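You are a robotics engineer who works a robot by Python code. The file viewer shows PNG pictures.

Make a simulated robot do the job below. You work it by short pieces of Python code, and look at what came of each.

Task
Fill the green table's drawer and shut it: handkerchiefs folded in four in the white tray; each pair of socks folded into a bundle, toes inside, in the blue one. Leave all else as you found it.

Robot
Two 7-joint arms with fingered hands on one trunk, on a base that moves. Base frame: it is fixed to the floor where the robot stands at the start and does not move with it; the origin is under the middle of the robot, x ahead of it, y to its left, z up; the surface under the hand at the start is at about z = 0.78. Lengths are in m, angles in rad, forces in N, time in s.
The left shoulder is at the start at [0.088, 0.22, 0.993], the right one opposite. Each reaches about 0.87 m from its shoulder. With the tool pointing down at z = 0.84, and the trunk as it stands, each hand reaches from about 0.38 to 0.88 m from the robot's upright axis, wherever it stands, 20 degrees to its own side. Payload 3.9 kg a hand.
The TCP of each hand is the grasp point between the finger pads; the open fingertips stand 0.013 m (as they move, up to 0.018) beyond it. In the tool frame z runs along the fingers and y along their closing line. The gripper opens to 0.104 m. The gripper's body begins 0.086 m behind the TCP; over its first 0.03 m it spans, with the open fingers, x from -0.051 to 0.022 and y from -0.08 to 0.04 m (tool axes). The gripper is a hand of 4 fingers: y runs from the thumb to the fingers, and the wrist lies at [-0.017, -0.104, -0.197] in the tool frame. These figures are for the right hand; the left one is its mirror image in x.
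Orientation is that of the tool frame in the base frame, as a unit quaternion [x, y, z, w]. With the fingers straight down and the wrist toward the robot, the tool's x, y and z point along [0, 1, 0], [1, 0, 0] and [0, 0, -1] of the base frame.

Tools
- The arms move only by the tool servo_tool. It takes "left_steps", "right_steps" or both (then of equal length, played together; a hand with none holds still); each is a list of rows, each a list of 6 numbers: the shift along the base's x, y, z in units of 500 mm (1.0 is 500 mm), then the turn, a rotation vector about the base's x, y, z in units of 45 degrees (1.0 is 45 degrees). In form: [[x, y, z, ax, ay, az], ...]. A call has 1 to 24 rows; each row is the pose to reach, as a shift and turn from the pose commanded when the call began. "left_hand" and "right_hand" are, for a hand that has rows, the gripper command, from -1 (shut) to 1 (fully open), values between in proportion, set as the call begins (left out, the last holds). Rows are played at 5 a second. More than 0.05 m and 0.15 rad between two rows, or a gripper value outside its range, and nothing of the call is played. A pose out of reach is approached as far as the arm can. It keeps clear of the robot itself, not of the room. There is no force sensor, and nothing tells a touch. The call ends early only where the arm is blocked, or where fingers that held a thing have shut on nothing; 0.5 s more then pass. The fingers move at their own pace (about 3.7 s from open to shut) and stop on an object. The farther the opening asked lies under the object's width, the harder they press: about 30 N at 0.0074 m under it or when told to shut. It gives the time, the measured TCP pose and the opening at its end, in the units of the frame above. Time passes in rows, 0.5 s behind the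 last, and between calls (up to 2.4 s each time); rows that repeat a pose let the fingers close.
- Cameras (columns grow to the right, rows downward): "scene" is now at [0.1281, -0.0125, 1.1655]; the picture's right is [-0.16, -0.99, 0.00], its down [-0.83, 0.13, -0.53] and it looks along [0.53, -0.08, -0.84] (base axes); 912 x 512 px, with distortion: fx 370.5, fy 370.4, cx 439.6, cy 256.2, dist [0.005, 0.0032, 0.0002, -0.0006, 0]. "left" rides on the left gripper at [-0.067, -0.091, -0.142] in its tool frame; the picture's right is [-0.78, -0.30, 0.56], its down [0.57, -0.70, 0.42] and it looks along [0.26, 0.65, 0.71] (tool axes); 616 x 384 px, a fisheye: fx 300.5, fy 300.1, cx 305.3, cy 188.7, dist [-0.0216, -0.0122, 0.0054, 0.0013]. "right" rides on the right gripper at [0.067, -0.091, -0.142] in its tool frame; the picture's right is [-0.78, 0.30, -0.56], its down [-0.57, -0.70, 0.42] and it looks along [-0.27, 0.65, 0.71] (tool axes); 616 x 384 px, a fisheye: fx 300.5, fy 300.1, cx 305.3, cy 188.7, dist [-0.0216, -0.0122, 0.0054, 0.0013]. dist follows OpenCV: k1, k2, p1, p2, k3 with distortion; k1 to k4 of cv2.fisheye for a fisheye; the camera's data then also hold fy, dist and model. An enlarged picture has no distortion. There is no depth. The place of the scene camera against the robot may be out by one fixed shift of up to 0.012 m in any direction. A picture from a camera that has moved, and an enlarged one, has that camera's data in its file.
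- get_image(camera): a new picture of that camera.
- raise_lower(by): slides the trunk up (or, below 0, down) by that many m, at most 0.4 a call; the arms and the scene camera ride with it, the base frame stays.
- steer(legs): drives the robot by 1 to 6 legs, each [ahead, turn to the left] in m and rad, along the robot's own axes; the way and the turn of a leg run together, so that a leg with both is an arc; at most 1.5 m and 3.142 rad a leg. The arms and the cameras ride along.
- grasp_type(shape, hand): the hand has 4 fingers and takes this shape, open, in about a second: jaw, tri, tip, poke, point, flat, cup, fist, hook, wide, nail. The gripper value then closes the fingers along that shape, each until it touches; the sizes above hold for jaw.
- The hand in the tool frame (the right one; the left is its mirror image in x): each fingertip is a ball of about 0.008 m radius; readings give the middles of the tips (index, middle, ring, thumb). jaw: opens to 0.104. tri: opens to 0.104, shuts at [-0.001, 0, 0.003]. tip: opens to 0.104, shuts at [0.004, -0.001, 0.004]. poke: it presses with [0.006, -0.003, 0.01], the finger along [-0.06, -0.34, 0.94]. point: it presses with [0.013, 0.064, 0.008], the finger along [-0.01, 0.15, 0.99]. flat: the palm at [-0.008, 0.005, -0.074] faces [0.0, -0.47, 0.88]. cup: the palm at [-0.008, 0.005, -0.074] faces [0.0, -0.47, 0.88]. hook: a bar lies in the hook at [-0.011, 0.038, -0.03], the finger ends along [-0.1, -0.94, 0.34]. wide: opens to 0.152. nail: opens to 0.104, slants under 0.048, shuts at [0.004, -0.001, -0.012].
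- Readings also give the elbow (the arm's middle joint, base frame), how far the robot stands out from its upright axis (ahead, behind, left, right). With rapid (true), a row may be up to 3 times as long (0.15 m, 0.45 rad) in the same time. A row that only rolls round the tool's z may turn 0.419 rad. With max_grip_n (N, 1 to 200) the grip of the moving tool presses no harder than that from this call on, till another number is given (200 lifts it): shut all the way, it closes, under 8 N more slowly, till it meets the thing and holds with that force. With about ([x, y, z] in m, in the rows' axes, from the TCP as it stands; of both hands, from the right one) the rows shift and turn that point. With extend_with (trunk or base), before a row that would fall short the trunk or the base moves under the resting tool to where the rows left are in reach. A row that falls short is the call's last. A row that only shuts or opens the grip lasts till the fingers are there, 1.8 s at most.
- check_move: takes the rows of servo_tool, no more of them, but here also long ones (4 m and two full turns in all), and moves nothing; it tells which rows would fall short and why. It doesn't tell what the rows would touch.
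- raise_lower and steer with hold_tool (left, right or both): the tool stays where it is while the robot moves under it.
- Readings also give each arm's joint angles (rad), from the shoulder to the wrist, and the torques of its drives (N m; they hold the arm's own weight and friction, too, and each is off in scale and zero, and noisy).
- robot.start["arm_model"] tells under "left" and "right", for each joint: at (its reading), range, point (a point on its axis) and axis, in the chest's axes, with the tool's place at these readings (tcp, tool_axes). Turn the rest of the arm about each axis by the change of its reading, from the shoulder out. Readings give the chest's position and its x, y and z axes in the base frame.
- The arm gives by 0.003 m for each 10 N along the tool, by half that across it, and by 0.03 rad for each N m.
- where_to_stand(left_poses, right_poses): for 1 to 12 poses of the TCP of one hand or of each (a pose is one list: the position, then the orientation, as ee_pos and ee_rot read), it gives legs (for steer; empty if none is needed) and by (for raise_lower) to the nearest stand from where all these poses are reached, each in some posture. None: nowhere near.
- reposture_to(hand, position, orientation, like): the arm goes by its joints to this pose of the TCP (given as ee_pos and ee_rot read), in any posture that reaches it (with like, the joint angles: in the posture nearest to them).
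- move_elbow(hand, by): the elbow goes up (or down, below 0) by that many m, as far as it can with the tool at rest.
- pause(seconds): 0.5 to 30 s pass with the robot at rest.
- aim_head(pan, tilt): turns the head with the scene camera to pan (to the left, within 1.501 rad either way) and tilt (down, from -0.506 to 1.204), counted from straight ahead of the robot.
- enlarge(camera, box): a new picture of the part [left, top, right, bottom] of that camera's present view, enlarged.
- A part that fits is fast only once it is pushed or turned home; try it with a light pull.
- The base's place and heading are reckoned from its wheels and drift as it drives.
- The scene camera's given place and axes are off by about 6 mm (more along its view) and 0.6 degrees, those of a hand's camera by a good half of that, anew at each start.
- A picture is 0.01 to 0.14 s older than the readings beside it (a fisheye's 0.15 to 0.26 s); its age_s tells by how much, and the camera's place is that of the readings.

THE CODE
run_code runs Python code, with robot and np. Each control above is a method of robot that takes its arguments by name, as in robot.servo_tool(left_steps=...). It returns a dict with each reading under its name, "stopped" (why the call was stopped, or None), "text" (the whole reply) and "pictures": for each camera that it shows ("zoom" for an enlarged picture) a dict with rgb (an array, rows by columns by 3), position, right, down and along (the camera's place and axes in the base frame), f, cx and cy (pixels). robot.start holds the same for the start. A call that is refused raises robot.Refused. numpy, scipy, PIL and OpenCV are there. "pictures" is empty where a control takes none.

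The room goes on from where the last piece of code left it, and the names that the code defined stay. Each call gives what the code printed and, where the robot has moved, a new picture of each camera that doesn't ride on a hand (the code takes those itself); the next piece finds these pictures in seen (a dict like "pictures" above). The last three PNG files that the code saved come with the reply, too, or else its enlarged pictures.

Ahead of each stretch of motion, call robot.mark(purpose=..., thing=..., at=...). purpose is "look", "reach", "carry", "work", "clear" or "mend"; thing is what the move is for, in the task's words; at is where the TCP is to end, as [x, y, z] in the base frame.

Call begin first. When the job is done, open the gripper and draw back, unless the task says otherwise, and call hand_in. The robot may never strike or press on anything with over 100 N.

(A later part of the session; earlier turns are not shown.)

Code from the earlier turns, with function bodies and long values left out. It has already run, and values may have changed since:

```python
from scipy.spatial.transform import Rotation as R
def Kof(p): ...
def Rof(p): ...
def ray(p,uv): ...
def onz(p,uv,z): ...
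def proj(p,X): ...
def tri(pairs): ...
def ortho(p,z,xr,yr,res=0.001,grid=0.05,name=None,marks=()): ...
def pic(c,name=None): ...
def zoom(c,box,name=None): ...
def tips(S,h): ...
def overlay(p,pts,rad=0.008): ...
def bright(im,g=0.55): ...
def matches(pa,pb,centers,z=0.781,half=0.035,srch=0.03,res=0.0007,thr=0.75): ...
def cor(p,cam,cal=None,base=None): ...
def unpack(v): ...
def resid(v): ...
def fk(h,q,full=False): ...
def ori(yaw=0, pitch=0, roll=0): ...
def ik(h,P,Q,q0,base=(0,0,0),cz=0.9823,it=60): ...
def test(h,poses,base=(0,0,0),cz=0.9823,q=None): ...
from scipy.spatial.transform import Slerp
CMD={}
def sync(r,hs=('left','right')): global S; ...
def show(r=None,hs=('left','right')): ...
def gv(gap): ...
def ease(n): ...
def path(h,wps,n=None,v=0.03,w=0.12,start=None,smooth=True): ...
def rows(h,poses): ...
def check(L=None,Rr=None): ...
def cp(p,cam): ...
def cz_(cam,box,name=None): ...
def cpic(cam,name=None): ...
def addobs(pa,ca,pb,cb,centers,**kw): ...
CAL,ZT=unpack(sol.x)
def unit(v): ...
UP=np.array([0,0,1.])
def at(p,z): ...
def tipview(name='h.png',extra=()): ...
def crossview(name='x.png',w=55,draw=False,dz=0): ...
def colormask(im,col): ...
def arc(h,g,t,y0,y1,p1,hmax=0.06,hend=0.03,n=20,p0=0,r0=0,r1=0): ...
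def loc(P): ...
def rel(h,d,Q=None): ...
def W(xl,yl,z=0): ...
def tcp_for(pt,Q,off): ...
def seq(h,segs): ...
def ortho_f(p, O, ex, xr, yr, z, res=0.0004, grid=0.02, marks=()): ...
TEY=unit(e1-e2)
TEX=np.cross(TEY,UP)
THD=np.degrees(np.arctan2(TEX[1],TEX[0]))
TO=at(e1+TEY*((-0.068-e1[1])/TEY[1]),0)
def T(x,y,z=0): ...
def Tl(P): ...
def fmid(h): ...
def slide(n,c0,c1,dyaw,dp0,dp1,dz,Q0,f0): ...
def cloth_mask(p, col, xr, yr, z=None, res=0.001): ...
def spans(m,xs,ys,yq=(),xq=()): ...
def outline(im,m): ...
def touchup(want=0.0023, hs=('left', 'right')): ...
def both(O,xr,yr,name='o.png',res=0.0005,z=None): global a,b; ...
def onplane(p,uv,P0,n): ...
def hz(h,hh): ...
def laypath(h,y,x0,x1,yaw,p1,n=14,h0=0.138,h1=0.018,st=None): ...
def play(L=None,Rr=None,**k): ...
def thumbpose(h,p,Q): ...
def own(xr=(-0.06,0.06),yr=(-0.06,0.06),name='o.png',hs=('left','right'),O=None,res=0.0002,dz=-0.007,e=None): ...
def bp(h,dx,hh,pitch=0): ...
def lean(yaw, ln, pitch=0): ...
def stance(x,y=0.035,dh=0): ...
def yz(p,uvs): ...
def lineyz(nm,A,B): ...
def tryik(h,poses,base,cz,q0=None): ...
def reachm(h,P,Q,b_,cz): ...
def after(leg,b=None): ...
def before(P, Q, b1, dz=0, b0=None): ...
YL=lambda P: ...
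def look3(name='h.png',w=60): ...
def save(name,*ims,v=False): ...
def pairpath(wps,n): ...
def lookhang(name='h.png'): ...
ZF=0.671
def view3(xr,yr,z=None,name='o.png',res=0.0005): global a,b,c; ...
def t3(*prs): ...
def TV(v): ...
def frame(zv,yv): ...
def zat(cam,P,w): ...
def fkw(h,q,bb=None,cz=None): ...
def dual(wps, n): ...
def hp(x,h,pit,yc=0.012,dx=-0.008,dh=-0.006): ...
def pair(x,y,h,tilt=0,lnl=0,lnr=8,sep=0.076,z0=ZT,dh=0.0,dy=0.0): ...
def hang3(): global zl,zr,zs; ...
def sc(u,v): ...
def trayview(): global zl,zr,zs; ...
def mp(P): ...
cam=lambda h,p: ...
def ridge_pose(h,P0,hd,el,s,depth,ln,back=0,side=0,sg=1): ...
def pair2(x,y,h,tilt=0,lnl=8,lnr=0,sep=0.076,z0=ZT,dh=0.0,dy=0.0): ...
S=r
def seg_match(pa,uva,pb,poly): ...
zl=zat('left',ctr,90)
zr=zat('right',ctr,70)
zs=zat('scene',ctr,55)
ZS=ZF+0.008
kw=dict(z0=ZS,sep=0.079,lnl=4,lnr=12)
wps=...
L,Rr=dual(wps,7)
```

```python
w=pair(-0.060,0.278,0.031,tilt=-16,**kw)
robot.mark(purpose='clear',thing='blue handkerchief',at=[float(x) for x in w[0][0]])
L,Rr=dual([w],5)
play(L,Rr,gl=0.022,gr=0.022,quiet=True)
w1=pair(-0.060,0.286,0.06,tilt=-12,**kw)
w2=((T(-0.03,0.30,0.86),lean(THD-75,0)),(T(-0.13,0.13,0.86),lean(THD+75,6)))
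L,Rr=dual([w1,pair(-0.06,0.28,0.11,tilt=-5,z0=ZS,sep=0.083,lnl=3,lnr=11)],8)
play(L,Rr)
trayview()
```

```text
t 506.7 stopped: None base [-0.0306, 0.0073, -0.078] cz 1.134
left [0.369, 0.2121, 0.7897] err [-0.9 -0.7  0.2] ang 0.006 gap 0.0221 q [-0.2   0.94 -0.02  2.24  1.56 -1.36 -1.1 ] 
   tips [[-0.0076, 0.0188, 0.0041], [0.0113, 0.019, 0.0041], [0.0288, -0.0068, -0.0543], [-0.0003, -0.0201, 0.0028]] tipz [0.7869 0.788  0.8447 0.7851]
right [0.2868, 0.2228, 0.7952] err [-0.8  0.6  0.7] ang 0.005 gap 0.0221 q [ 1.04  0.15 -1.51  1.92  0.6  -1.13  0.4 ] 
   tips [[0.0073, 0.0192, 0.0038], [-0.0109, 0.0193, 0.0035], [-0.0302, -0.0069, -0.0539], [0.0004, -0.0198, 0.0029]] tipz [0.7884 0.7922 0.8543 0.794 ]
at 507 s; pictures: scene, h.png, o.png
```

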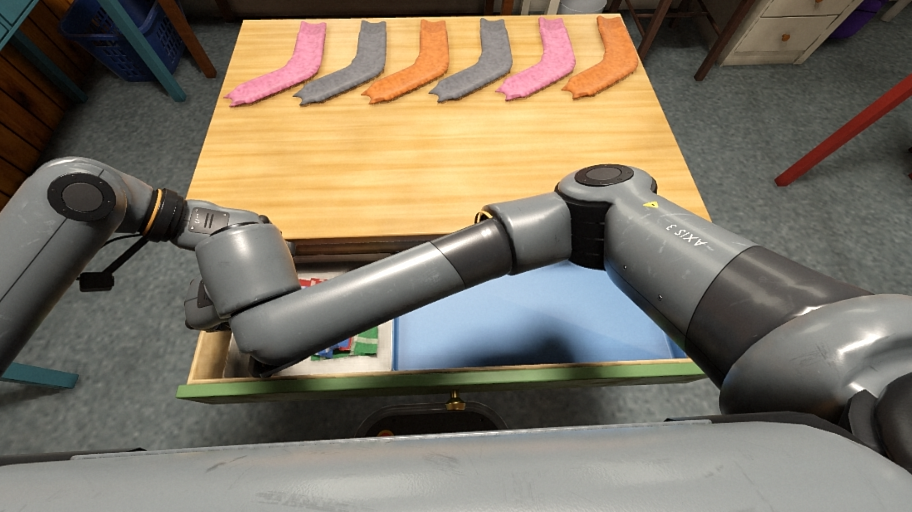

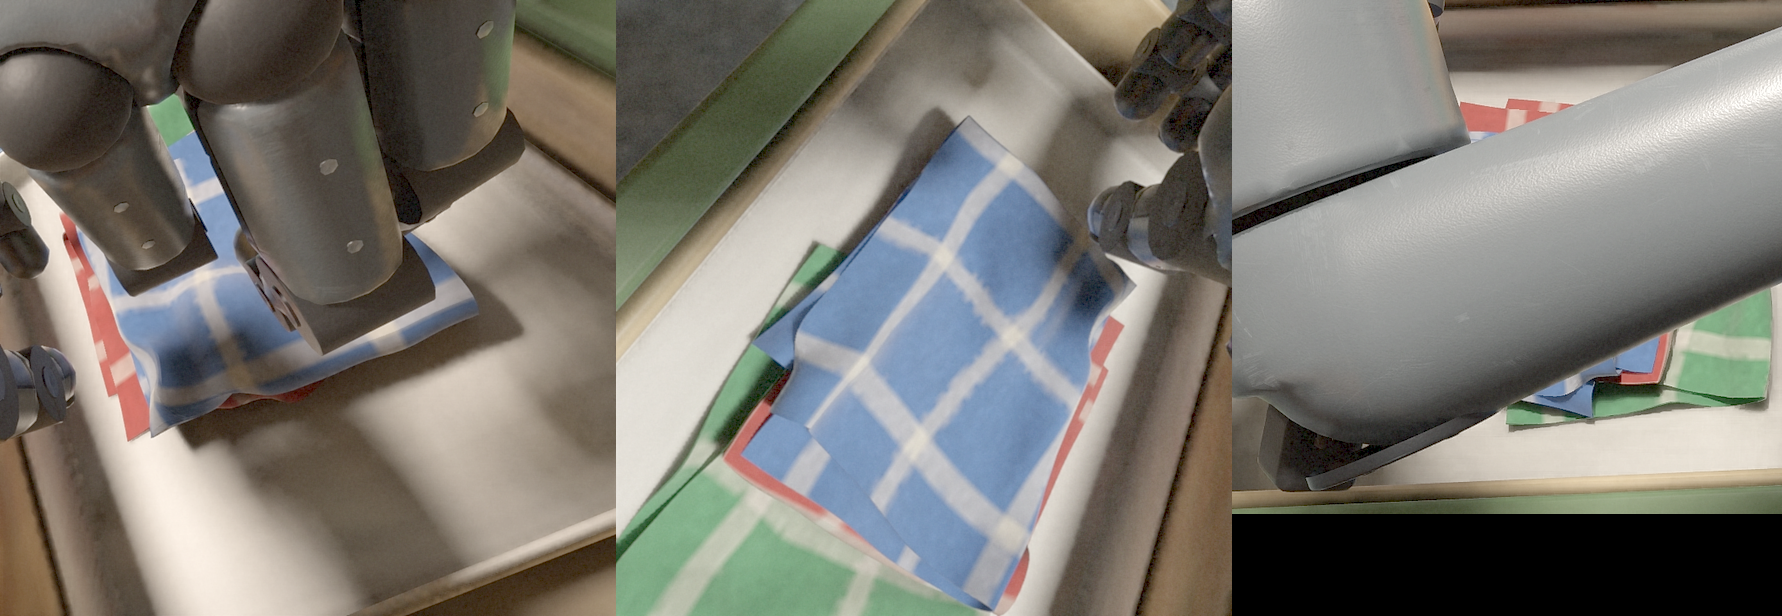

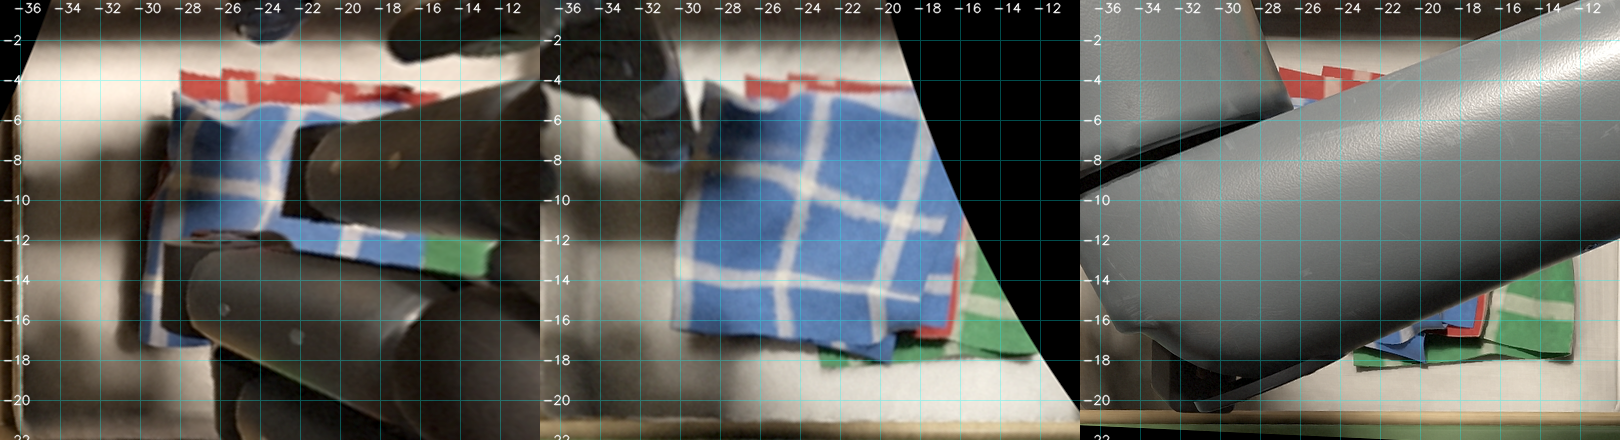

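```python
p0=cpic('scene')
ims=[]
for yr in ((-0.02,0.46),(-0.47,0.03)):
    cs=np.array([T(x,y,ZT) for x in (0.27,0.61) for y in yr]); uv=proj(p0,cs)
    lo=np.maximum(uv.min(0)-2,0); hi=np.minimum(uv.max(0)+2,[911,511])
    c=cz_('scene',[lo[0],lo[1],hi[0],hi[1]])
    ims.append(ortho_f(c,TO,TEX,(0.27,0.61),(-yr[1],-yr[0]),ZT+0.003,res=0.00056,grid=0.02))
save('o.png',*ims)
z=zat('scene',T(0.40,-0.06,ZT),55); save('h.png',z['rgb'])
save('h2.png',bright(cpic('left')['rgb'],0.6),bright(cpic('right')['rgb'],0.6))
print({k:v for k,v in S.items() if k not in ('text','pictures') and 'left' not in k[:4] and 'right' not in k[:5]})
```

```text
{'stopped': None, 'time_s': 506.7, 'trunk travel left (down, up)': [-0.586, 0.354], 'robot x, y, heading': [-0.0306, 0.0073, -0.078], 'stands out': [0.44, 0.24, 0.54, 0.29], 'chest position': [-0.0298, 0.0064, 1.134], 'chest axes': [[0.9971, -0.0764, -0.0001], [0.0764, 0.9971, -0.0002], [0.0001, 0.0002, 1.0]], 'head pan, tilt': [-0.059, 1.098]}
at 507 s; pictures: o.png, h.png, h2.png
```

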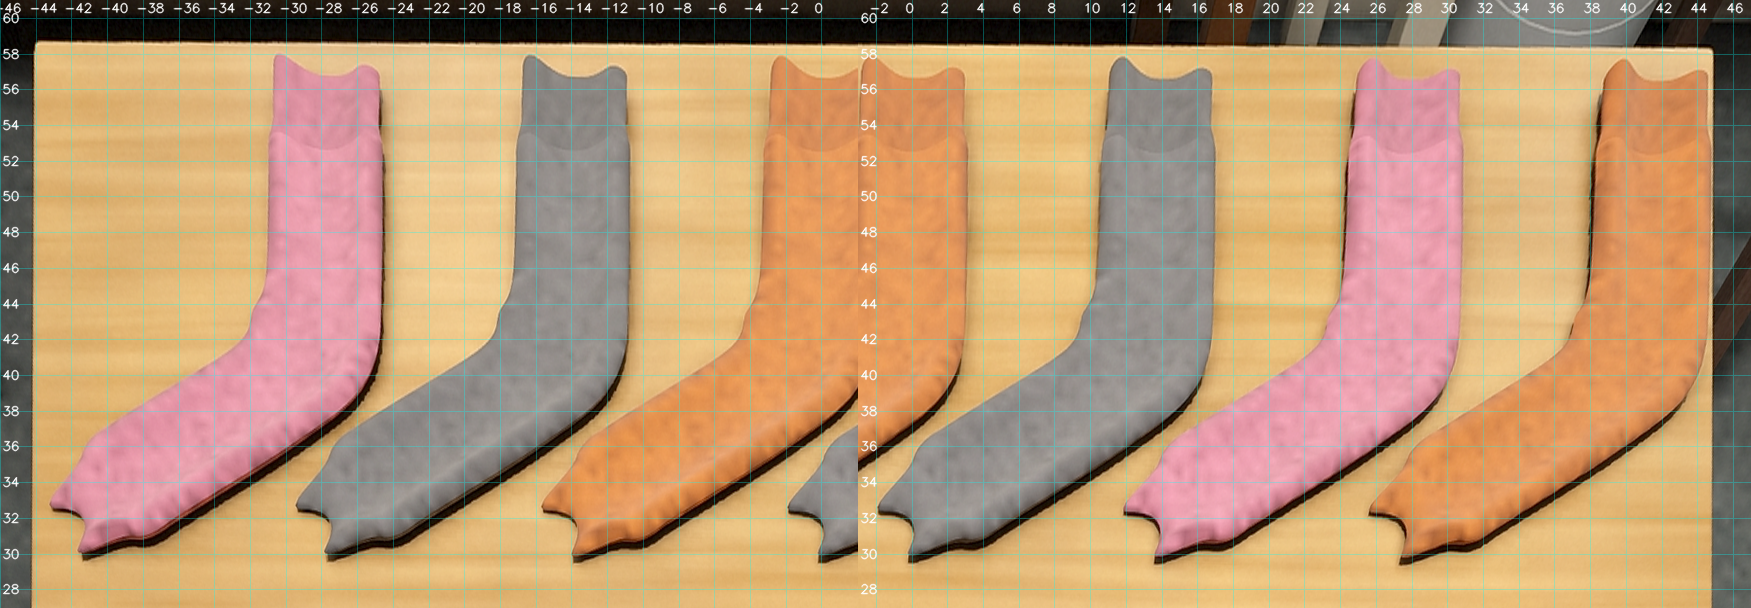

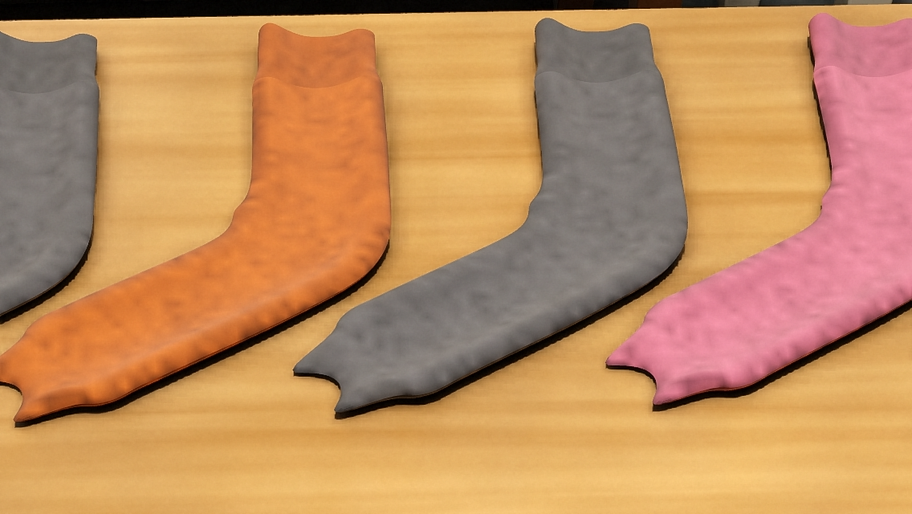

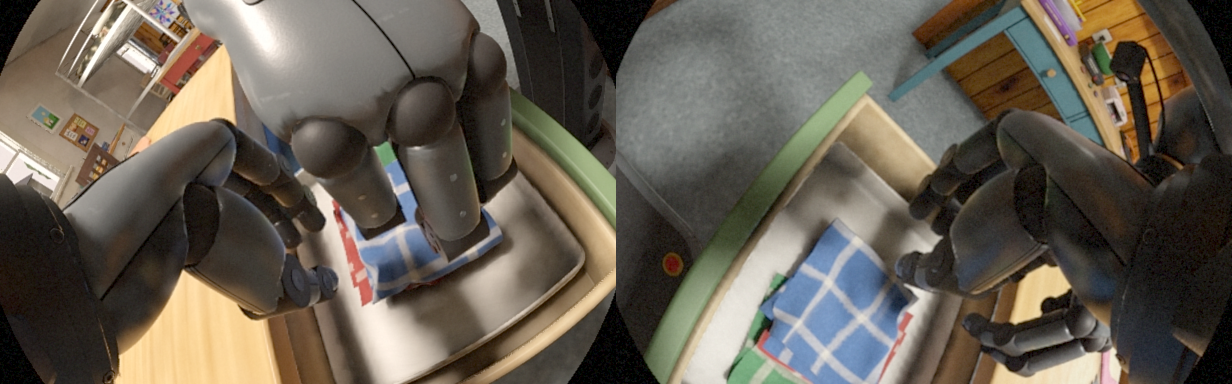

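```python
colL=cpic('left'); colZ=cz_('left',[456,0,616,160]); save('h.png',bright(colZ['rgb'],0.4))
Y0=dict(pink1=0.278,gray2=0.140,orange3=0.001,gray4=-0.137,pink5=-0.275,orange6=-0.414)
FD=np.array([np.cos(np.radians(123.5)),np.sin(np.radians(123.5))])   # heel -> toe
def sockpt(y0,s):  # s from the toe
    toe=np.array([0.315,y0+0.147])
    return toe-FD*s if s<0.173 else np.array([0.41+(s-0.173),y0])
def oriL(yaw,ln=0,pitch=0):
    # table yaw; ln>0: fingers point to the left of the heading
    return ori(THD+yaw,pitch,ln)
def dists(b,cz=1.10,xl=0.49,lnr=25,lnl=10):
    out={}
    for k,y0 in Y0.items():
        PLt=T(*sockpt(y0,0.035),ZT+0.012); QL=oriL(-56.5,lnl)
        PR=T(xl,y0,ZT+0.012); QR=oriL(90,-lnr)
        PC=T(0.54,y0,ZT+0.012); QC=oriL(0,0)
        out[k]=tuple(round(float(v),3) for v in (reachm('left',PLt,QL,b,cz),reachm('right',PR,QR,b,cz),reachm('right',PC,QC,b,cz)))
    return out
print(oriL(90,-25).apply([0,0,1]),oriL(-56.5,10).apply([0,0,1]))
for xb in (-0.27,-0.22):
  for yb in (-0.04,0.04):
    for th in (0,10,20,30):
        print(xb,yb,th,dists(stance(xb,yb,th)))
```

```text
[ 0.4213 -0.0333 -0.9063] [ 0.1519  0.0841 -0.9848]
-0.27 -0.04 0 {'pink1': (0.547, 0.756, 0.818), 'gray2': (0.487, 0.686, 0.738), 'orange3': (0.462, 0.639, 0.676), 'gray4': (0.477, 0.619, 0.639), 'pink5': (0.53, 0.631, 0.631), 'orange6': (0.61, 0.671, 0.653)}
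-0.27 -0.04 10 {'pink1': (0.573, 0.716, 0.778), 'gray2': (0.52, 0.646, 0.697), 'orange3': (0.5, 0.599, 0.636), 'gray4': (0.517, 0.583, 0.601), 'pink5': (0.569, 0.599, 0.596), 'orange6': (0.647, 0.646, 0.624)}
-0.27 -0.04 20 {'pink1': (0.606, 0.676, 0.738), 'gray2': (0.557, 0.606, 0.657), 'orange3': (0.539, 0.563, 0.597), 'gray4': (0.557, 0.552, 0.565), 'pink5': (0.606, 0.575, 0.567), 'orange6': (0.681, 0.628, 0.602)}
-0.27 -0.04 30 {'pink1': (0.643, 0.636, 0.697), 'gray2': (0.596, 0.569, 0.618), 'orange3': (0.58, 0.53, 0.561), 'gray4': (0.596, 0.527, 0.535), 'pink5': (0.641, 0.558, 0.545), 'orange6': (0.712, 0.62, 0.588)}
-0.27 0.04 0 {'pink1': (0.508, 0.713, 0.769), 'gray2': (0.467, 0.656, 0.699), 'orange3': (0.466, 0.624, 0.651), 'gray4': (0.504, 0.622, 0.631), 'pink5': (0.573, 0.65, 0.64), 'orange6': (0.665, 0.705, 0.679)}
-0.27 0.04 10 {'pink1': (0.539, 0.673, 0.729), 'gray2': (0.504, 0.616, 0.659), 'orange3': (0.505, 0.586, 0.612), 'gray4': (0.544, 0.589, 0.594), 'pink5': (0.611, 0.623, 0.608), 'orange6': (0.701, 0.684, 0.653)}
-0.27 0.04 20 {'pink1': (0.574, 0.633, 0.688), 'gray2': (0.543, 0.578, 0.619), 'orange3': (0.545, 0.552, 0.575), 'gray4': (0.582, 0.561, 0.562), 'pink5': (0.647, 0.602, 0.583), 'orange6': (0.733, 0.67, 0.634)}
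-0.27 0.04 30 {'pink1': (0.613, 0.594, 0.649), 'gray2': (0.583, 0.543, 0.582), 'orange3': (0.585, 0.524, 0.542), 'gray4': (0.619, 0.541, 0.537), 'pink5': (0.68, 0.59, 0.566), 'orange6': (0.761, 0.666, 0.625)}
-0.22 -0.04 0 {'pink1': (0.507, 0.717, 0.781), 'gray2': (0.442, 0.643, 0.696), 'orange3': (0.414, 0.592, 0.631), 'gray4': (0.431, 0.571, 0.591), 'pink5': (0.489, 0.583, 0.582), 'orange6': (0.575, 0.626, 0.606)}
-0.22 -0.04 10 {'pink1': (0.532, 0.677, 0.742), 'gray2': (0.473, 0.602, 0.656), 'orange3': (0.451, 0.552, 0.59), 'gray4': (0.471, 0.535, 0.552), 'pink5': (0.527, 0.552, 0.548), 'orange6': (0.61, 0.602, 0.578)}
-0.22 -0.04 20 {'pink1': (0.563, 0.637, 0.701), 'gray2': (0.51, 0.563, 0.616), 'orange3': (0.491, 0.516, 0.551), 'gray4': (0.51, 0.503, 0.517), 'pink5': (0.564, 0.528, 0.519), 'orange6': (0.643, 0.586, 0.556)}
-0.22 -0.04 30 {'pink1': (0.599, 0.597, 0.661), 'gray2': (0.549, 0.525, 0.576), 'orange3': (0.531, 0.483, 0.515), 'gray4': (0.548, 0.479, 0.487), 'pink5': (0.598, 0.513, 0.497), 'orange6': (0.673, 0.58, 0.544)}
-0.22 0.04 0 {'pink1': (0.465, 0.671, 0.73), 'gray2': (0.42, 0.61, 0.656), 'orange3': (0.418, 0.576, 0.604), 'gray4': (0.46, 0.574, 0.582), 'pink5': (0.535, 0.604, 0.592), 'orange6': (0.633, 0.663, 0.633)}
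-0.22 0.04 10 {'pink1': (0.494, 0.631, 0.69), 'gray2': (0.456, 0.57, 0.615), 'orange3': (0.458, 0.538, 0.565), 'gray4': (0.5, 0.541, 0.546), 'pink5': (0.572, 0.577, 0.561), 'orange6': (0.667, 0.643, 0.609)}
-0.22 0.04 20 {'pink1': (0.529, 0.591, 0.649), 'gray2': (0.494, 0.532, 0.575), 'orange3': (0.498, 0.504, 0.527), 'gray4': (0.538, 0.514, 0.514), 'pink5': (0.607, 0.558, 0.536), 'orange6': (0.698, 0.631, 0.592)}
-0.22 0.04 30 {'pink1': (0.567, 0.552, 0.609), 'gray2': (0.534, 0.497, 0.537), 'orange3': (0.537, 0.476, 0.494), 'gray4': (0.573, 0.494, 0.488), 'pink5': (0.638, 0.548, 0.52), 'orange6': (0.725, 0.629, 0.584)}
at 507 s; pictures: h.png
```

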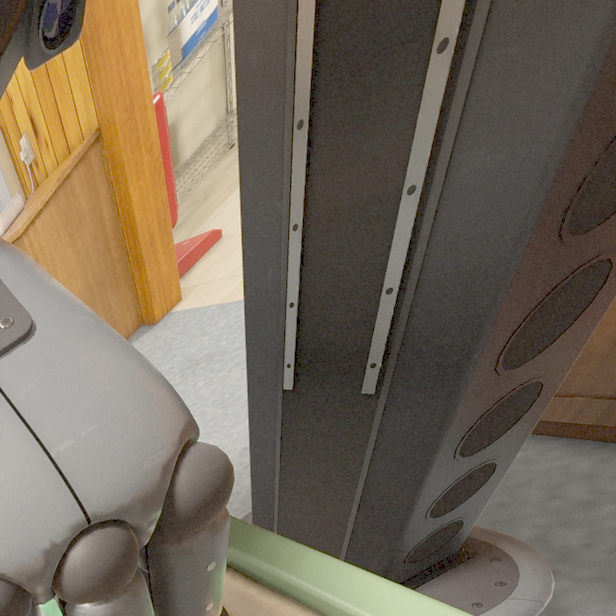

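```python
bx,by,bth=S['robot x, y, heading']; Rb=R.from_euler('z',-bth)
o=Rb.apply(np.array(colZ['position'])-[bx,by,0])
def sym(uva,uvb):
    a=Rb.apply(ray(colZ,uva)[0]); b=Rb.apply(ray(colZ,uvb)[0])
    ka=a[1]/a[0]; kb=b[1]/b[0]
    dx=-2*o[1]/(ka+kb); return np.round([o[0]+dx,o[1]+ka*dx,o[2]+a[2]/a[0]*dx,o[2]+b[2]/b[0]*dx],3)
print(o)
print('rail ends',sym((289,388),(368,392)))
print('screws',sym((300,124),(444,45)),sym((295,227),(411,189)))
print('outer edges',sym((240,200),(520,230)))
print(S['chest position'])
```

```text
[0.3086 0.3383 0.9196]
rail ends [-0.056 -0.041  0.594  0.593]
screws [-0.056 -0.042  0.799  0.798] [-0.055 -0.041  0.74   0.739]
outer edges [-0.06  -0.102  0.771  0.699]
[-0.0298, 0.0064, 1.134]
at 507 s; pictures: none, as the robot has not moved
```

```python
def tipsat(h,gap):
    y=gap/2+0.008; sx=1 if h=='right' else -1
    return np.array([[sx*(0.007+0.05*gap),y,0.004],[-sx*0.0112,y-0.0005,0.0038],[0,-y,0.003]])
def level(h,yaw,ln,gap,dz=0.0):
    # orientation with lowest finger tip dz above the thumb tip
    best=None
    for p in np.arange(-30,30,0.25):
        Q=oriL(yaw,ln,p); z=Q.apply(tipsat(h,gap))[:,2]; e=abs(min(z[:2])-z[2]-dz)
        if best is None or e<best[0]: best=(e,Q,p)
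    return best[1]
def tpose(h,xy,yaw,ln,gap,hz=0.0,dz=0.0,z0=None):
    # middle between the tips over xy, thumb ball hz over the surface
    Q=level(h,yaw,ln,gap,dz); tp=Q.apply(tipsat(h,gap)); k=np.argmin(tp[:2,2])
    mid=(tp[2]+(tp[:2].mean(0)))/2
    P=T(xy[0],xy[1],0)-at(mid,0)+UP*((ZT if z0 is None else z0)+0.008+hz-tp[2,2])-CAL[h][6:9]
    return (P,Q)
def up(pose,d,v=None): return (pose[0]+(UP*d if v is None else UP*d+v),pose[1])
b0=S['robot x, y, heading']
legs=[[0.10,-0.10],[0.094,0.10+np.radians(15)]]
b1=after(legs[1],after(legs[0])); print(Tl(np.r_[b1[:2],0]),np.degrees(b1[2])-THD)
y0=Y0['gray2']
gL=tpose('left',sockpt(y0,0.046),-56.5,5,0.042); gR=tpose('right',(0.50,y0),90,-20,0.066)
for k in ('gray2','gray4'):
    a=tpose('left',sockpt(Y0[k],0.046),-56.5,5,0.042); b=tpose('right',(0.50,Y0[k]),90,-20,0.066)
    print(k,reachm('left',*a,b1,1.134),reachm('right',*b,b1,1.134))
hL=before(*up(gL,0.07),b1); hR=before(*up(gR,0.07),b1)
print(Tl(hL[0]),Tl(hR[0]))
PL,QL=CMD['left']; PR,QR=CMD['right']
L=path('left',[(PL+UP*0.06+TEX*0.03,QL),(T(0.10,0.20,0.875),Slerp([0,1],R.concatenate([QL,hL[1]]))(0.7)),hL],n=18)
Rr=path('right',[(PR+UP*0.065-TEY*0.05-TEX*0.005,QR),(T(-0.08,0.05,0.89),Slerp([0,1],R.concatenate([QR,hR[1]]))(0.3)),(T(0.12,-0.06,0.885),Slerp([0,1],R.concatenate([QR,hR[1]]))(0.7)),hR],n=18)
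check(L,Rr)
```

```text
[-0.2518  0.0431] 15.054197182661873
gray2 0.5320653858275333 0.6094699662673437
gray4 0.5722936229529488 0.5935538476517976
[0.179  0.0822] [ 0.3059 -0.0589]
every row is in reach
left fingertips at the last pose, as now bent (base frame): [[0.591, -0.02, 0.854], [0.609, -0.016, 0.856], [0.616, 0.015, 0.914], [0.589, 0.019, 0.854]]
right fingertips at the last pose, as now bent (base frame): [[0.709, -0.13, 0.856], [0.726, -0.136, 0.863], [0.715, -0.163, 0.922], [0.704, -0.17, 0.858]]
at 507 s; pictures: scene
```

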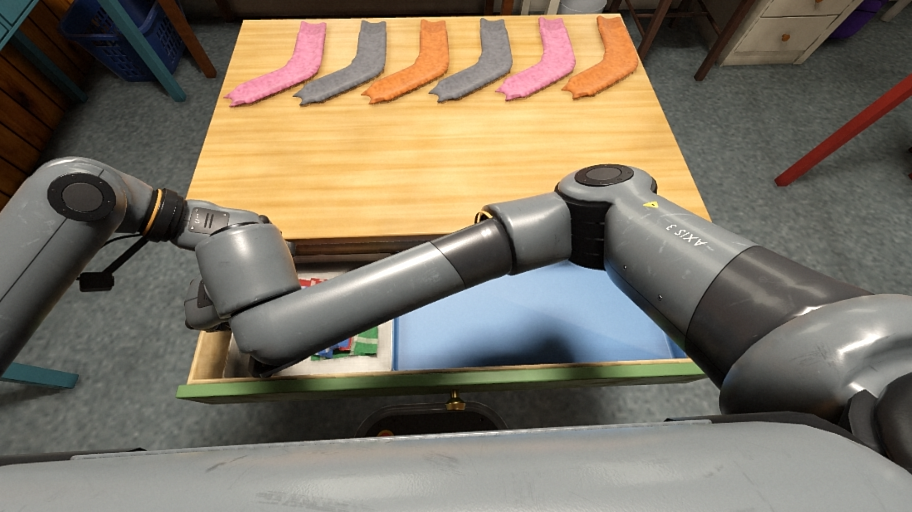

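```python
legs=[[0.10,-0.12],[0.093,0.12+np.radians(18)]]
b1=after(legs[1],after(legs[0])); print(Tl(np.r_[b1[:2],0]),np.degrees(b1[2])-THD)
gL=tpose('left',sockpt(y0,0.046),-56.5,5,0.042); gR=tpose('right',(0.50,y0),90,-24,0.066)
print(reachm('left',*gL,b1,1.134),reachm('right',*gR,b1,1.134))
hL=before(*up(gL,0.07),b1); hR=before(*up(gR,0.07),b1)
L=path('left',[(PL+UP*0.06+TEX*0.03,QL),(T(0.10,0.20,0.875),Slerp([0,1],R.concatenate([QL,hL[1]]))(0.7)),hL],n=20)
Rr=path('right',[(PR+UP*0.065-TEY*0.05-TEX*0.005,QR),(T(-0.08,0.05,0.89),Slerp([0,1],R.concatenate([QR,hR[1]]))(0.3)),(T(0.12,-0.08,0.885),Slerp([0,1],R.concatenate([QR,hR[1]]))(0.7)),hR],n=20)
print(np.round([np.linalg.norm(a[0]-b[0]) for a,b in zip(L,Rr)],2))
robot.mark(purpose='reach',thing='grey sock',at=[float(x) for x in gL[0]])
play(L,Rr,gl=0.042,gr=0.066)
z=zat('scene',T(-0.11,0.23,0.68),70); save('h.png',bright(z['rgb'],0.7))
```

```text
[-0.2532  0.0435] 18.054197182661873
0.5449480274142319 0.588940793163936
[0.09 0.1  0.12 0.13 0.15 0.18 0.2  0.23 0.24 0.25 0.25 0.25 0.24 0.23 0.22 0.21 0.2  0.19 0.19 0.19]
t 512.2 stopped: None base [-0.0306, 0.0073, -0.078] cz 1.1335
left [0.594, -0.0335, 0.8575] err [-0.5  0.3 -0.3] ang 0.003 gap 0.0412 q [ 0.82  0.48 -0.64  1.56  1.13 -1.24 -0.5 ] 
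   tips [[-0.0093, 0.0292, 0.0042], [0.0115, 0.0292, 0.0042], [0.0288, -0.0068, -0.0543], [0.0001, -0.0292, 0.0033]] tipz [0.8534 0.8552 0.9138 0.8533]
right [0.7004, -0.1892, 0.8619] err [-1.2  1.   0.6] ang 0.003 gap 0.0664 q [ 0.78  0.3  -0.18  1.26  0.84 -1.23 -1.09] 
   tips [[0.0097, 0.0413, 0.0037], [-0.0106, 0.0406, 0.0033], [-0.0302, -0.0069, -0.0539], [-0.0003, -0.0419, 0.0032]] tipz [0.8573 0.8658 0.9228 0.8564]
at 512 s; pictures: scene, h.png
```

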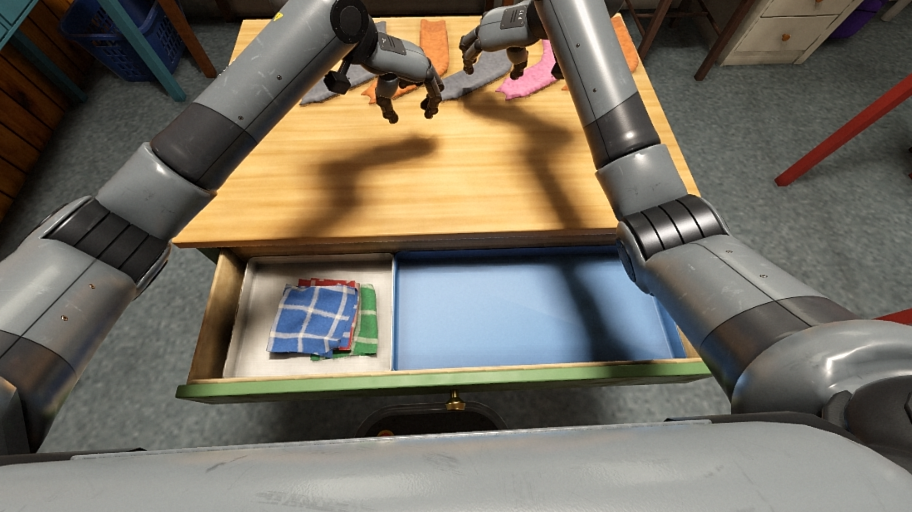

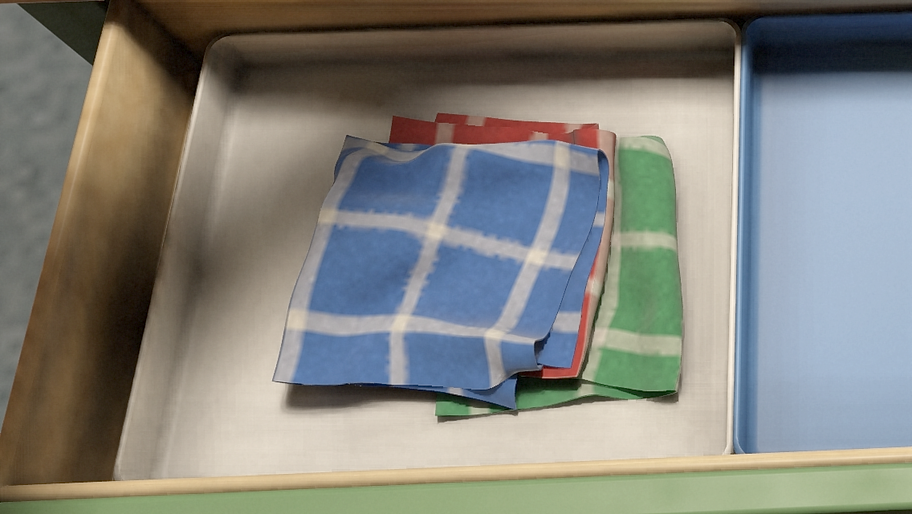

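```python
z=zat('scene',T(-0.26,0.0,0.7066),25)
save('h.png',ortho_f(z,TO,TEX,(-0.30,-0.22),(-0.05,0.05),0.7066,res=0.0002,grid=0.01))
```

```text
at 512 s; pictures: h.png
```

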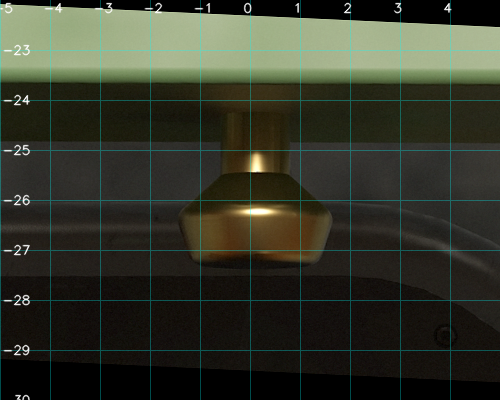

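```python
robot.mark(purpose='reach',thing='grey sock',at=[float(x) for x in gL[0]])
r=robot.steer(legs=[[float(a),float(b)] for a,b in legs]); sync(r); show()
print(r['text'][:300])
print(Tl(np.r_[S['robot x, y, heading'][:2],0]),np.degrees(S['robot x, y, heading'][2])-THD)
r=robot.aim_head(pan=-0.12,tilt=0.85); S=r
view3((0.28,0.60),(0.06,0.33),z=ZT+0.004,res=0.0005)
```

```text
t 515.1 stopped: None base [0.1582, -0.0094, 0.244] cz 1.1335
left [0.7653, 0.1509, 0.8575] err [0. 0. 0.] ang 0.000 gap 0.0412 q [ 0.81  0.48 -0.64  1.56  1.13 -1.24 -0.5 ] 
   tips [[-0.0093, 0.0292, 0.0042], [0.0115, 0.0292, 0.0042], [0.0288, -0.0068, -0.0543], [0.0001, -0.0292, 0.0033]] tipz [0.8534 0.8553 0.9139 0.8533]
right [0.9158, 0.035, 0.8616] err [0. 0. 0.] ang 0.000 gap 0.0664 q [ 0.78  0.3  -0.18  1.26  0.83 -1.23 -1.09] 
   tips [[0.0097, 0.0413, 0.0037], [-0.0106, 0.0406, 0.0033], [-0.0302, -0.0069, -0.0539], [-0.0003, -0.0419, 0.0032]] tipz [0.8567 0.8653 0.9226 0.8564]
time_s: 515.1
left_ee_pos: [0.7653, 0.1509, 0.8575]
left_ee_rot: [0.967, 0.249, 0.047, 0.004]
left_finger_gap: 0.0412
left_shape: tri
left_fingertips: [[-0.0093, 0.0292, 0.0042], [0.0115, 0.0292, 0.0042], [0.0288, -0.0068, -0.0543], [0.0001, -0.0292, 0.0033]]
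left_joint angles: [0.813, 0.483, -0.639
[-0.2553  0.0386] 18.50343818587438
at 516 s; pictures: scene, o.png
```

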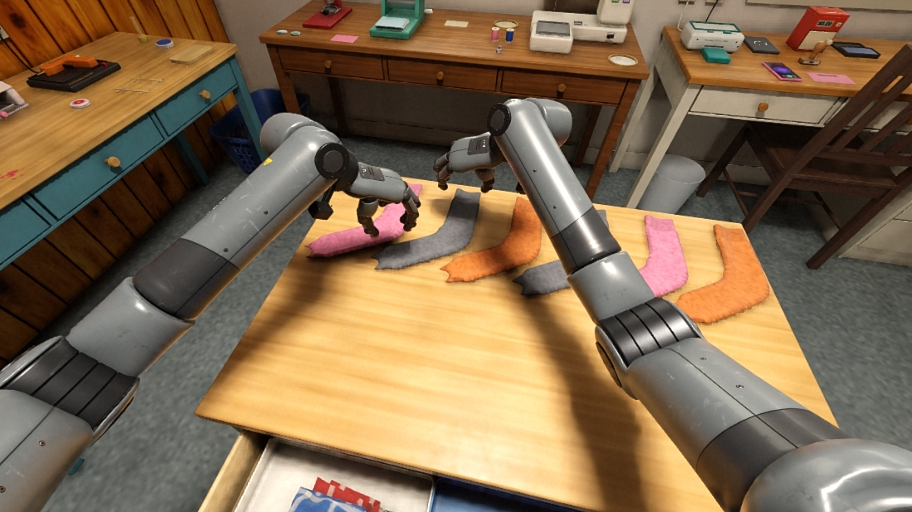

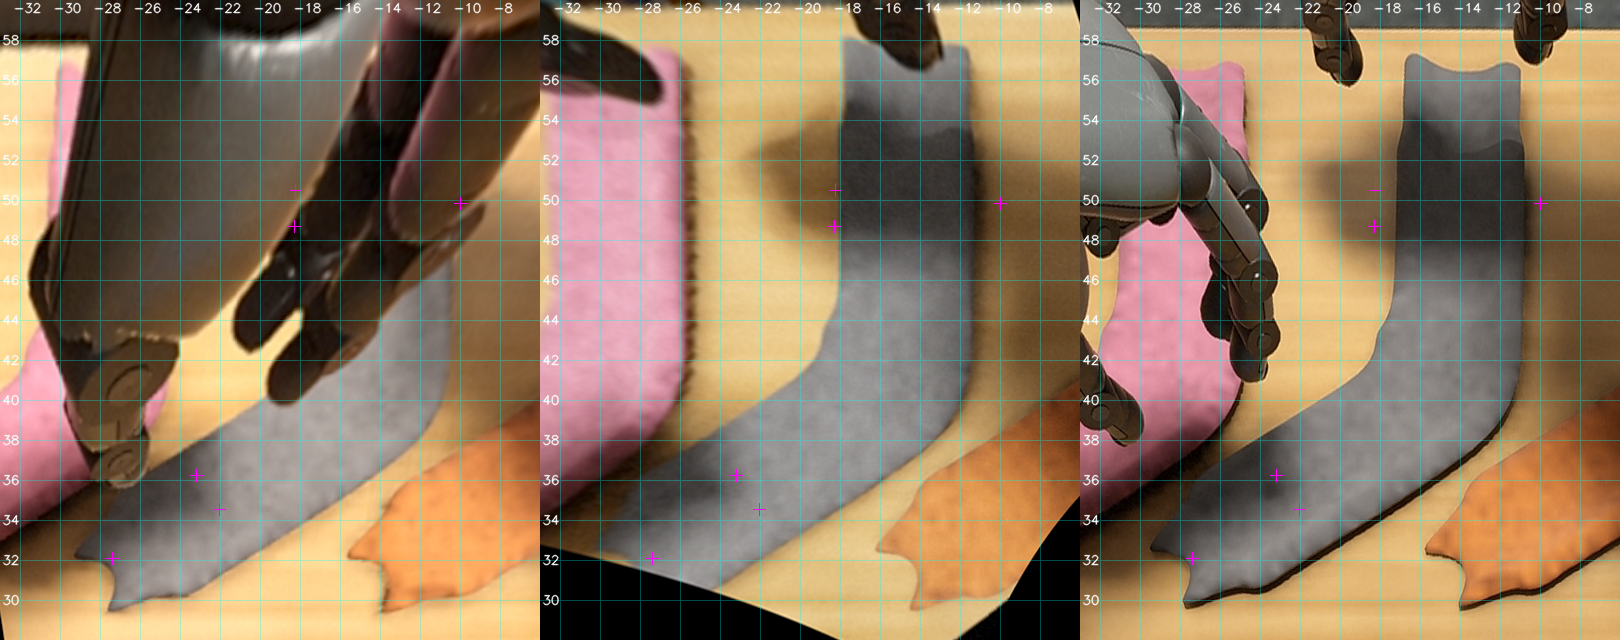

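```python
gL=tpose('left',sockpt(y0,0.051)-[0.002,0.001],-56.5,5,0.042,hz=0.002); gR=tpose('right',(0.50,y0+0.004),90,-24,0.066,hz=-0.001)
robot.mark(purpose='reach',thing='grey sock',at=[float(x) for x in gL[0]])
L=path('left',[up(gL,0.015),gL],n=8); Rr=path('right',[up(gR,0.015),gR],n=8)
play(L,Rr)
def handzoom(name='h.png',w=70,extra=None,g=0.6):
    global zl,zr,zs
    zl=zat('left',np.array(S['left_ee_pos']),w); zr=zat('right',np.array(S['right_ee_pos']),w)
    zs=zat('scene',(np.array(S['left_ee_pos'])+S['right_ee_pos'])/2 if extra is None else extra,60)
    save(name,bright(zl['rgb'],g),bright(zr['rgb'],g),bright(zs['rgb'],g))
handzoom(w=90)
```

```text
t 519.0 stopped: None base [0.1582, -0.0094, 0.245] cz 1.1335
left [0.7676, 0.1436, 0.7901] err [-0.6 -0.6  0.3] ang 0.006 gap 0.0412 q [ 0.77  0.42 -0.7   1.44  1.09 -1.12 -0.58] 
   tips [[-0.0093, 0.0292, 0.0042], [0.0115, 0.0292, 0.0042], [0.0288, -0.0068, -0.0543], [0.0001, -0.0292, 0.0033]] tipz [0.786  0.7879 0.8466 0.7859]
right [0.917, 0.0393, 0.8018] err [-1.4  1.6 11.5] ang 0.016 gap 0.0684 q [ 0.75  0.27 -0.22  1.13  0.83 -1.09 -1.16] 
   tips [[0.0114, 0.0403, 0.0033], [-0.0106, 0.0406, 0.0033], [-0.0302, -0.0069, -0.0539], [-0.0015, -0.0426, 0.0024]] tipz [0.7962 0.8055 0.8629 0.7979]
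at 519 s; pictures: scene, h.png
```

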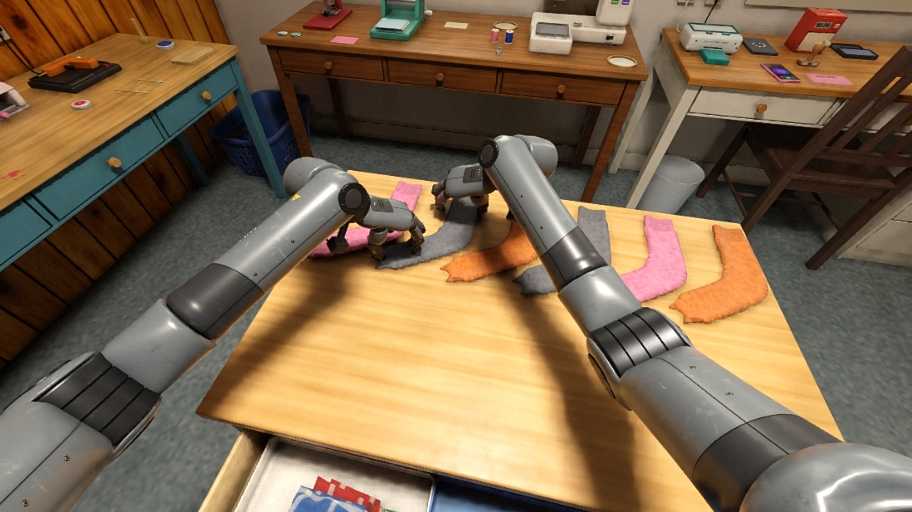

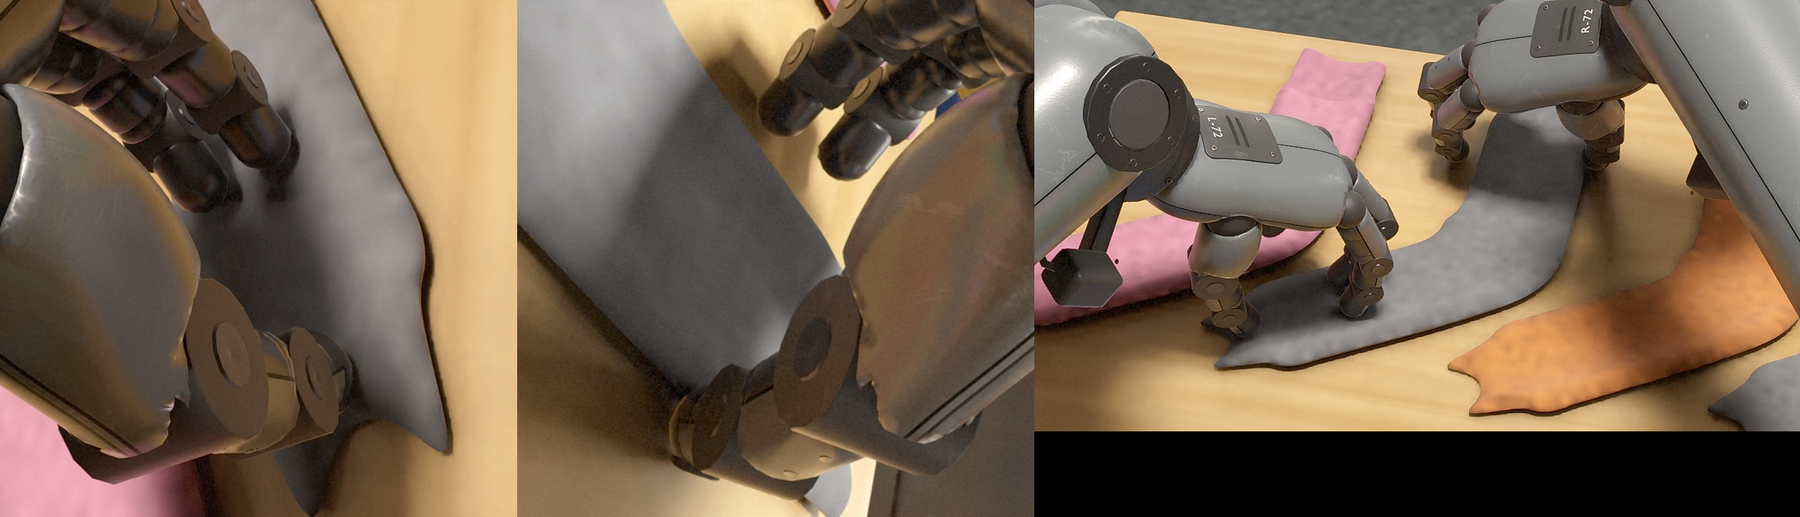

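```python
gR=up(gR,0.0095); gL=up(gL,-0.005)
play([gL,gL],[gR,gR])
print(S['left_joint torques'] if 'left_joint torques' in S else [k for k in S if 'tor' in k])
```

```text
t 519.9 stopped: None base [0.1582, -0.0094, 0.245] cz 1.1335
left [0.7695, 0.1432, 0.7883] err [ 1.3 -1.   3.5] ang 0.006 gap 0.0419 q [ 0.77  0.42 -0.7   1.44  1.09 -1.12 -0.58] 
   tips [[-0.0093, 0.0292, 0.0042], [0.0115, 0.0292, 0.0042], [0.0288, -0.0068, -0.0543], [0.0003, -0.0299, 0.0027]] tipz [0.7841 0.786  0.8448 0.7848]
right [0.9172, 0.0383, 0.8022] err [-1.2  0.6  2.4] ang 0.007 gap 0.0536 q [ 0.75  0.27 -0.21  1.14  0.84 -1.1  -1.16] 
   tips [[0.0094, 0.0339, 0.0038], [-0.011, 0.0345, 0.0044], [-0.0302, -0.0069, -0.0598], [-0.0012, -0.0362, 0.0035]] tipz [0.7969 0.8047 0.8686 0.7974]
[14.43, 1.53, 7.87, 5.59, -0.41, 0.41, 0.05]
at 520 s; pictures: scene
```

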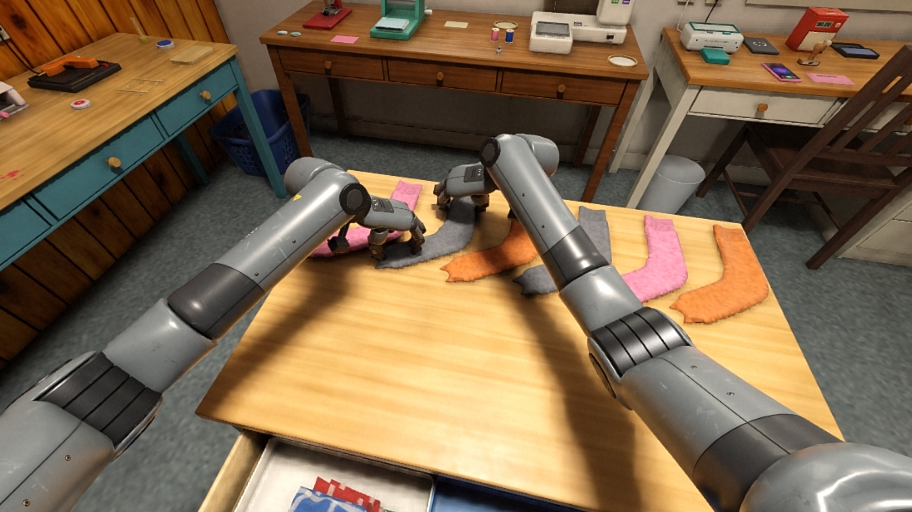

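```python
v=TV([-FD[0],-FD[1],0])
L=[(gL[0]+v*d,gL[1]) for d in (0.005,0.008,0.011,0.014,0.016,0.017,0.017,0.017,0.017,0.017)]
robot.mark(purpose='work',thing='grey sock',at=[float(x) for x in L[-1][0]])
play(L,[gR]*len(L),gl=0.0,gr=0.0)
handzoom(w=90)
```

```text
t 522.4 stopped: None base [0.1582, -0.0094, 0.245] cz 1.1335
left [0.7778, 0.1271, 0.7888] err [ 1.4 -2.2  4. ] ang 0.008 gap 0.0 q [ 0.8   0.38 -0.72  1.39  1.08 -1.1  -0.58] 
   tips [[-0.0067, 0.0027, 0.0037], [0.0114, 0.0016, 0.0045], [0.03, -0.0071, -0.0577], [0.0003, -0.0111, 0.0042]] tipz [0.7846 0.7855 0.8488 0.7843]
right [0.9171, 0.0381, 0.8023] err [-1.3  0.4  2.5] ang 0.003 gap 0.0067 q [ 0.75  0.27 -0.21  1.14  0.84 -1.1  -1.17] 
   tips [[0.0077, 0.0104, 0.002], [-0.0112, 0.006, 0.0021], [-0.0301, -0.0038, -0.0631], [0.0013, -0.0057, 0.0005]] tipz [0.798  0.8053 0.8718 0.801 ]
at 523 s; pictures: scene, h.png
```

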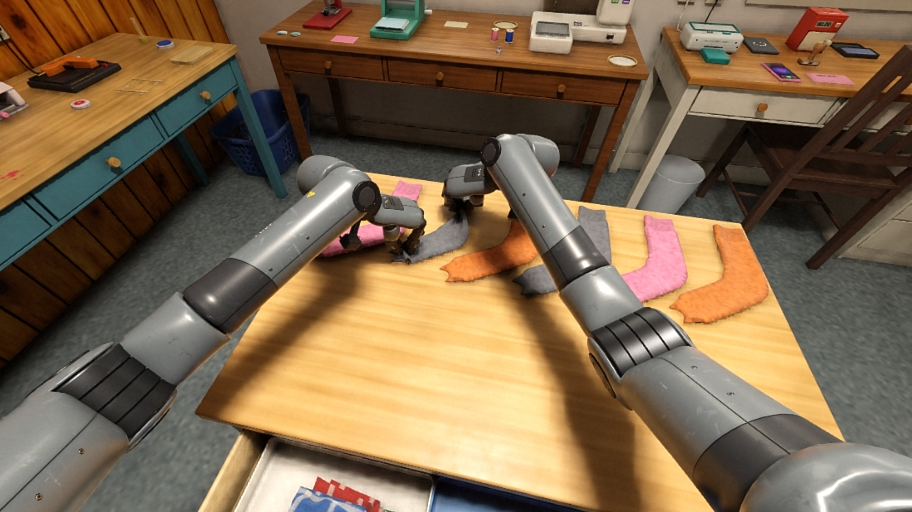

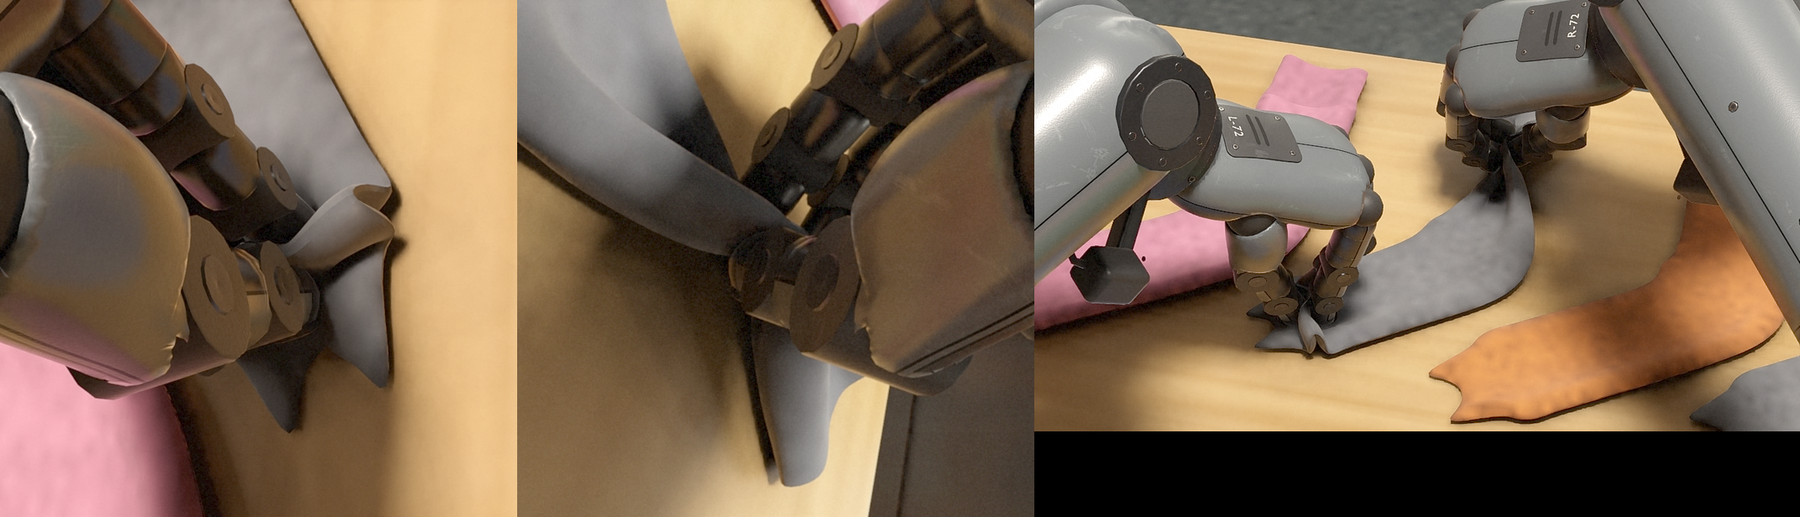

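```python
pL=CMD['left']; pR=CMD['right']
L,Rr=dual([(up(pL,0.065),up(pR,0.06))],7)
robot.mark(purpose='carry',thing='grey sock',at=[float(x) for x in L[-1][0]])
play(L,Rr)
handzoom(w=130)
```

```text
t 525.9 stopped: None base [0.1582, -0.0094, 0.245] cz 1.1335
left [0.7755, 0.128, 0.8497] err [-0.9 -1.3 -0.1] ang 0.004 gap 0.0 q [ 0.84  0.42 -0.67  1.5   1.1  -1.22 -0.49] 
   tips [[-0.0064, 0.0039, 0.0045], [0.0114, 0.0016, 0.0045], [0.0299, -0.005, -0.0639], [0.0003, -0.0111, 0.0042]] tipz [0.8448 0.8463 0.9159 0.8452]
right [0.9178, 0.0374, 0.8599] err [-0.6 -0.3  0.1] ang 0.007 gap 0.005 q [ 0.79  0.3  -0.2   1.24  0.83 -1.21 -1.08] 
   tips [[0.0077, 0.0089, 0.0042], [-0.0112, 0.006, 0.0021], [-0.0301, -0.0038, -0.0631], [0.0001, -0.0071, 0.0008]] tipz [0.8535 0.8629 0.9294 0.8587]
at 526 s; pictures: scene, h.png
```

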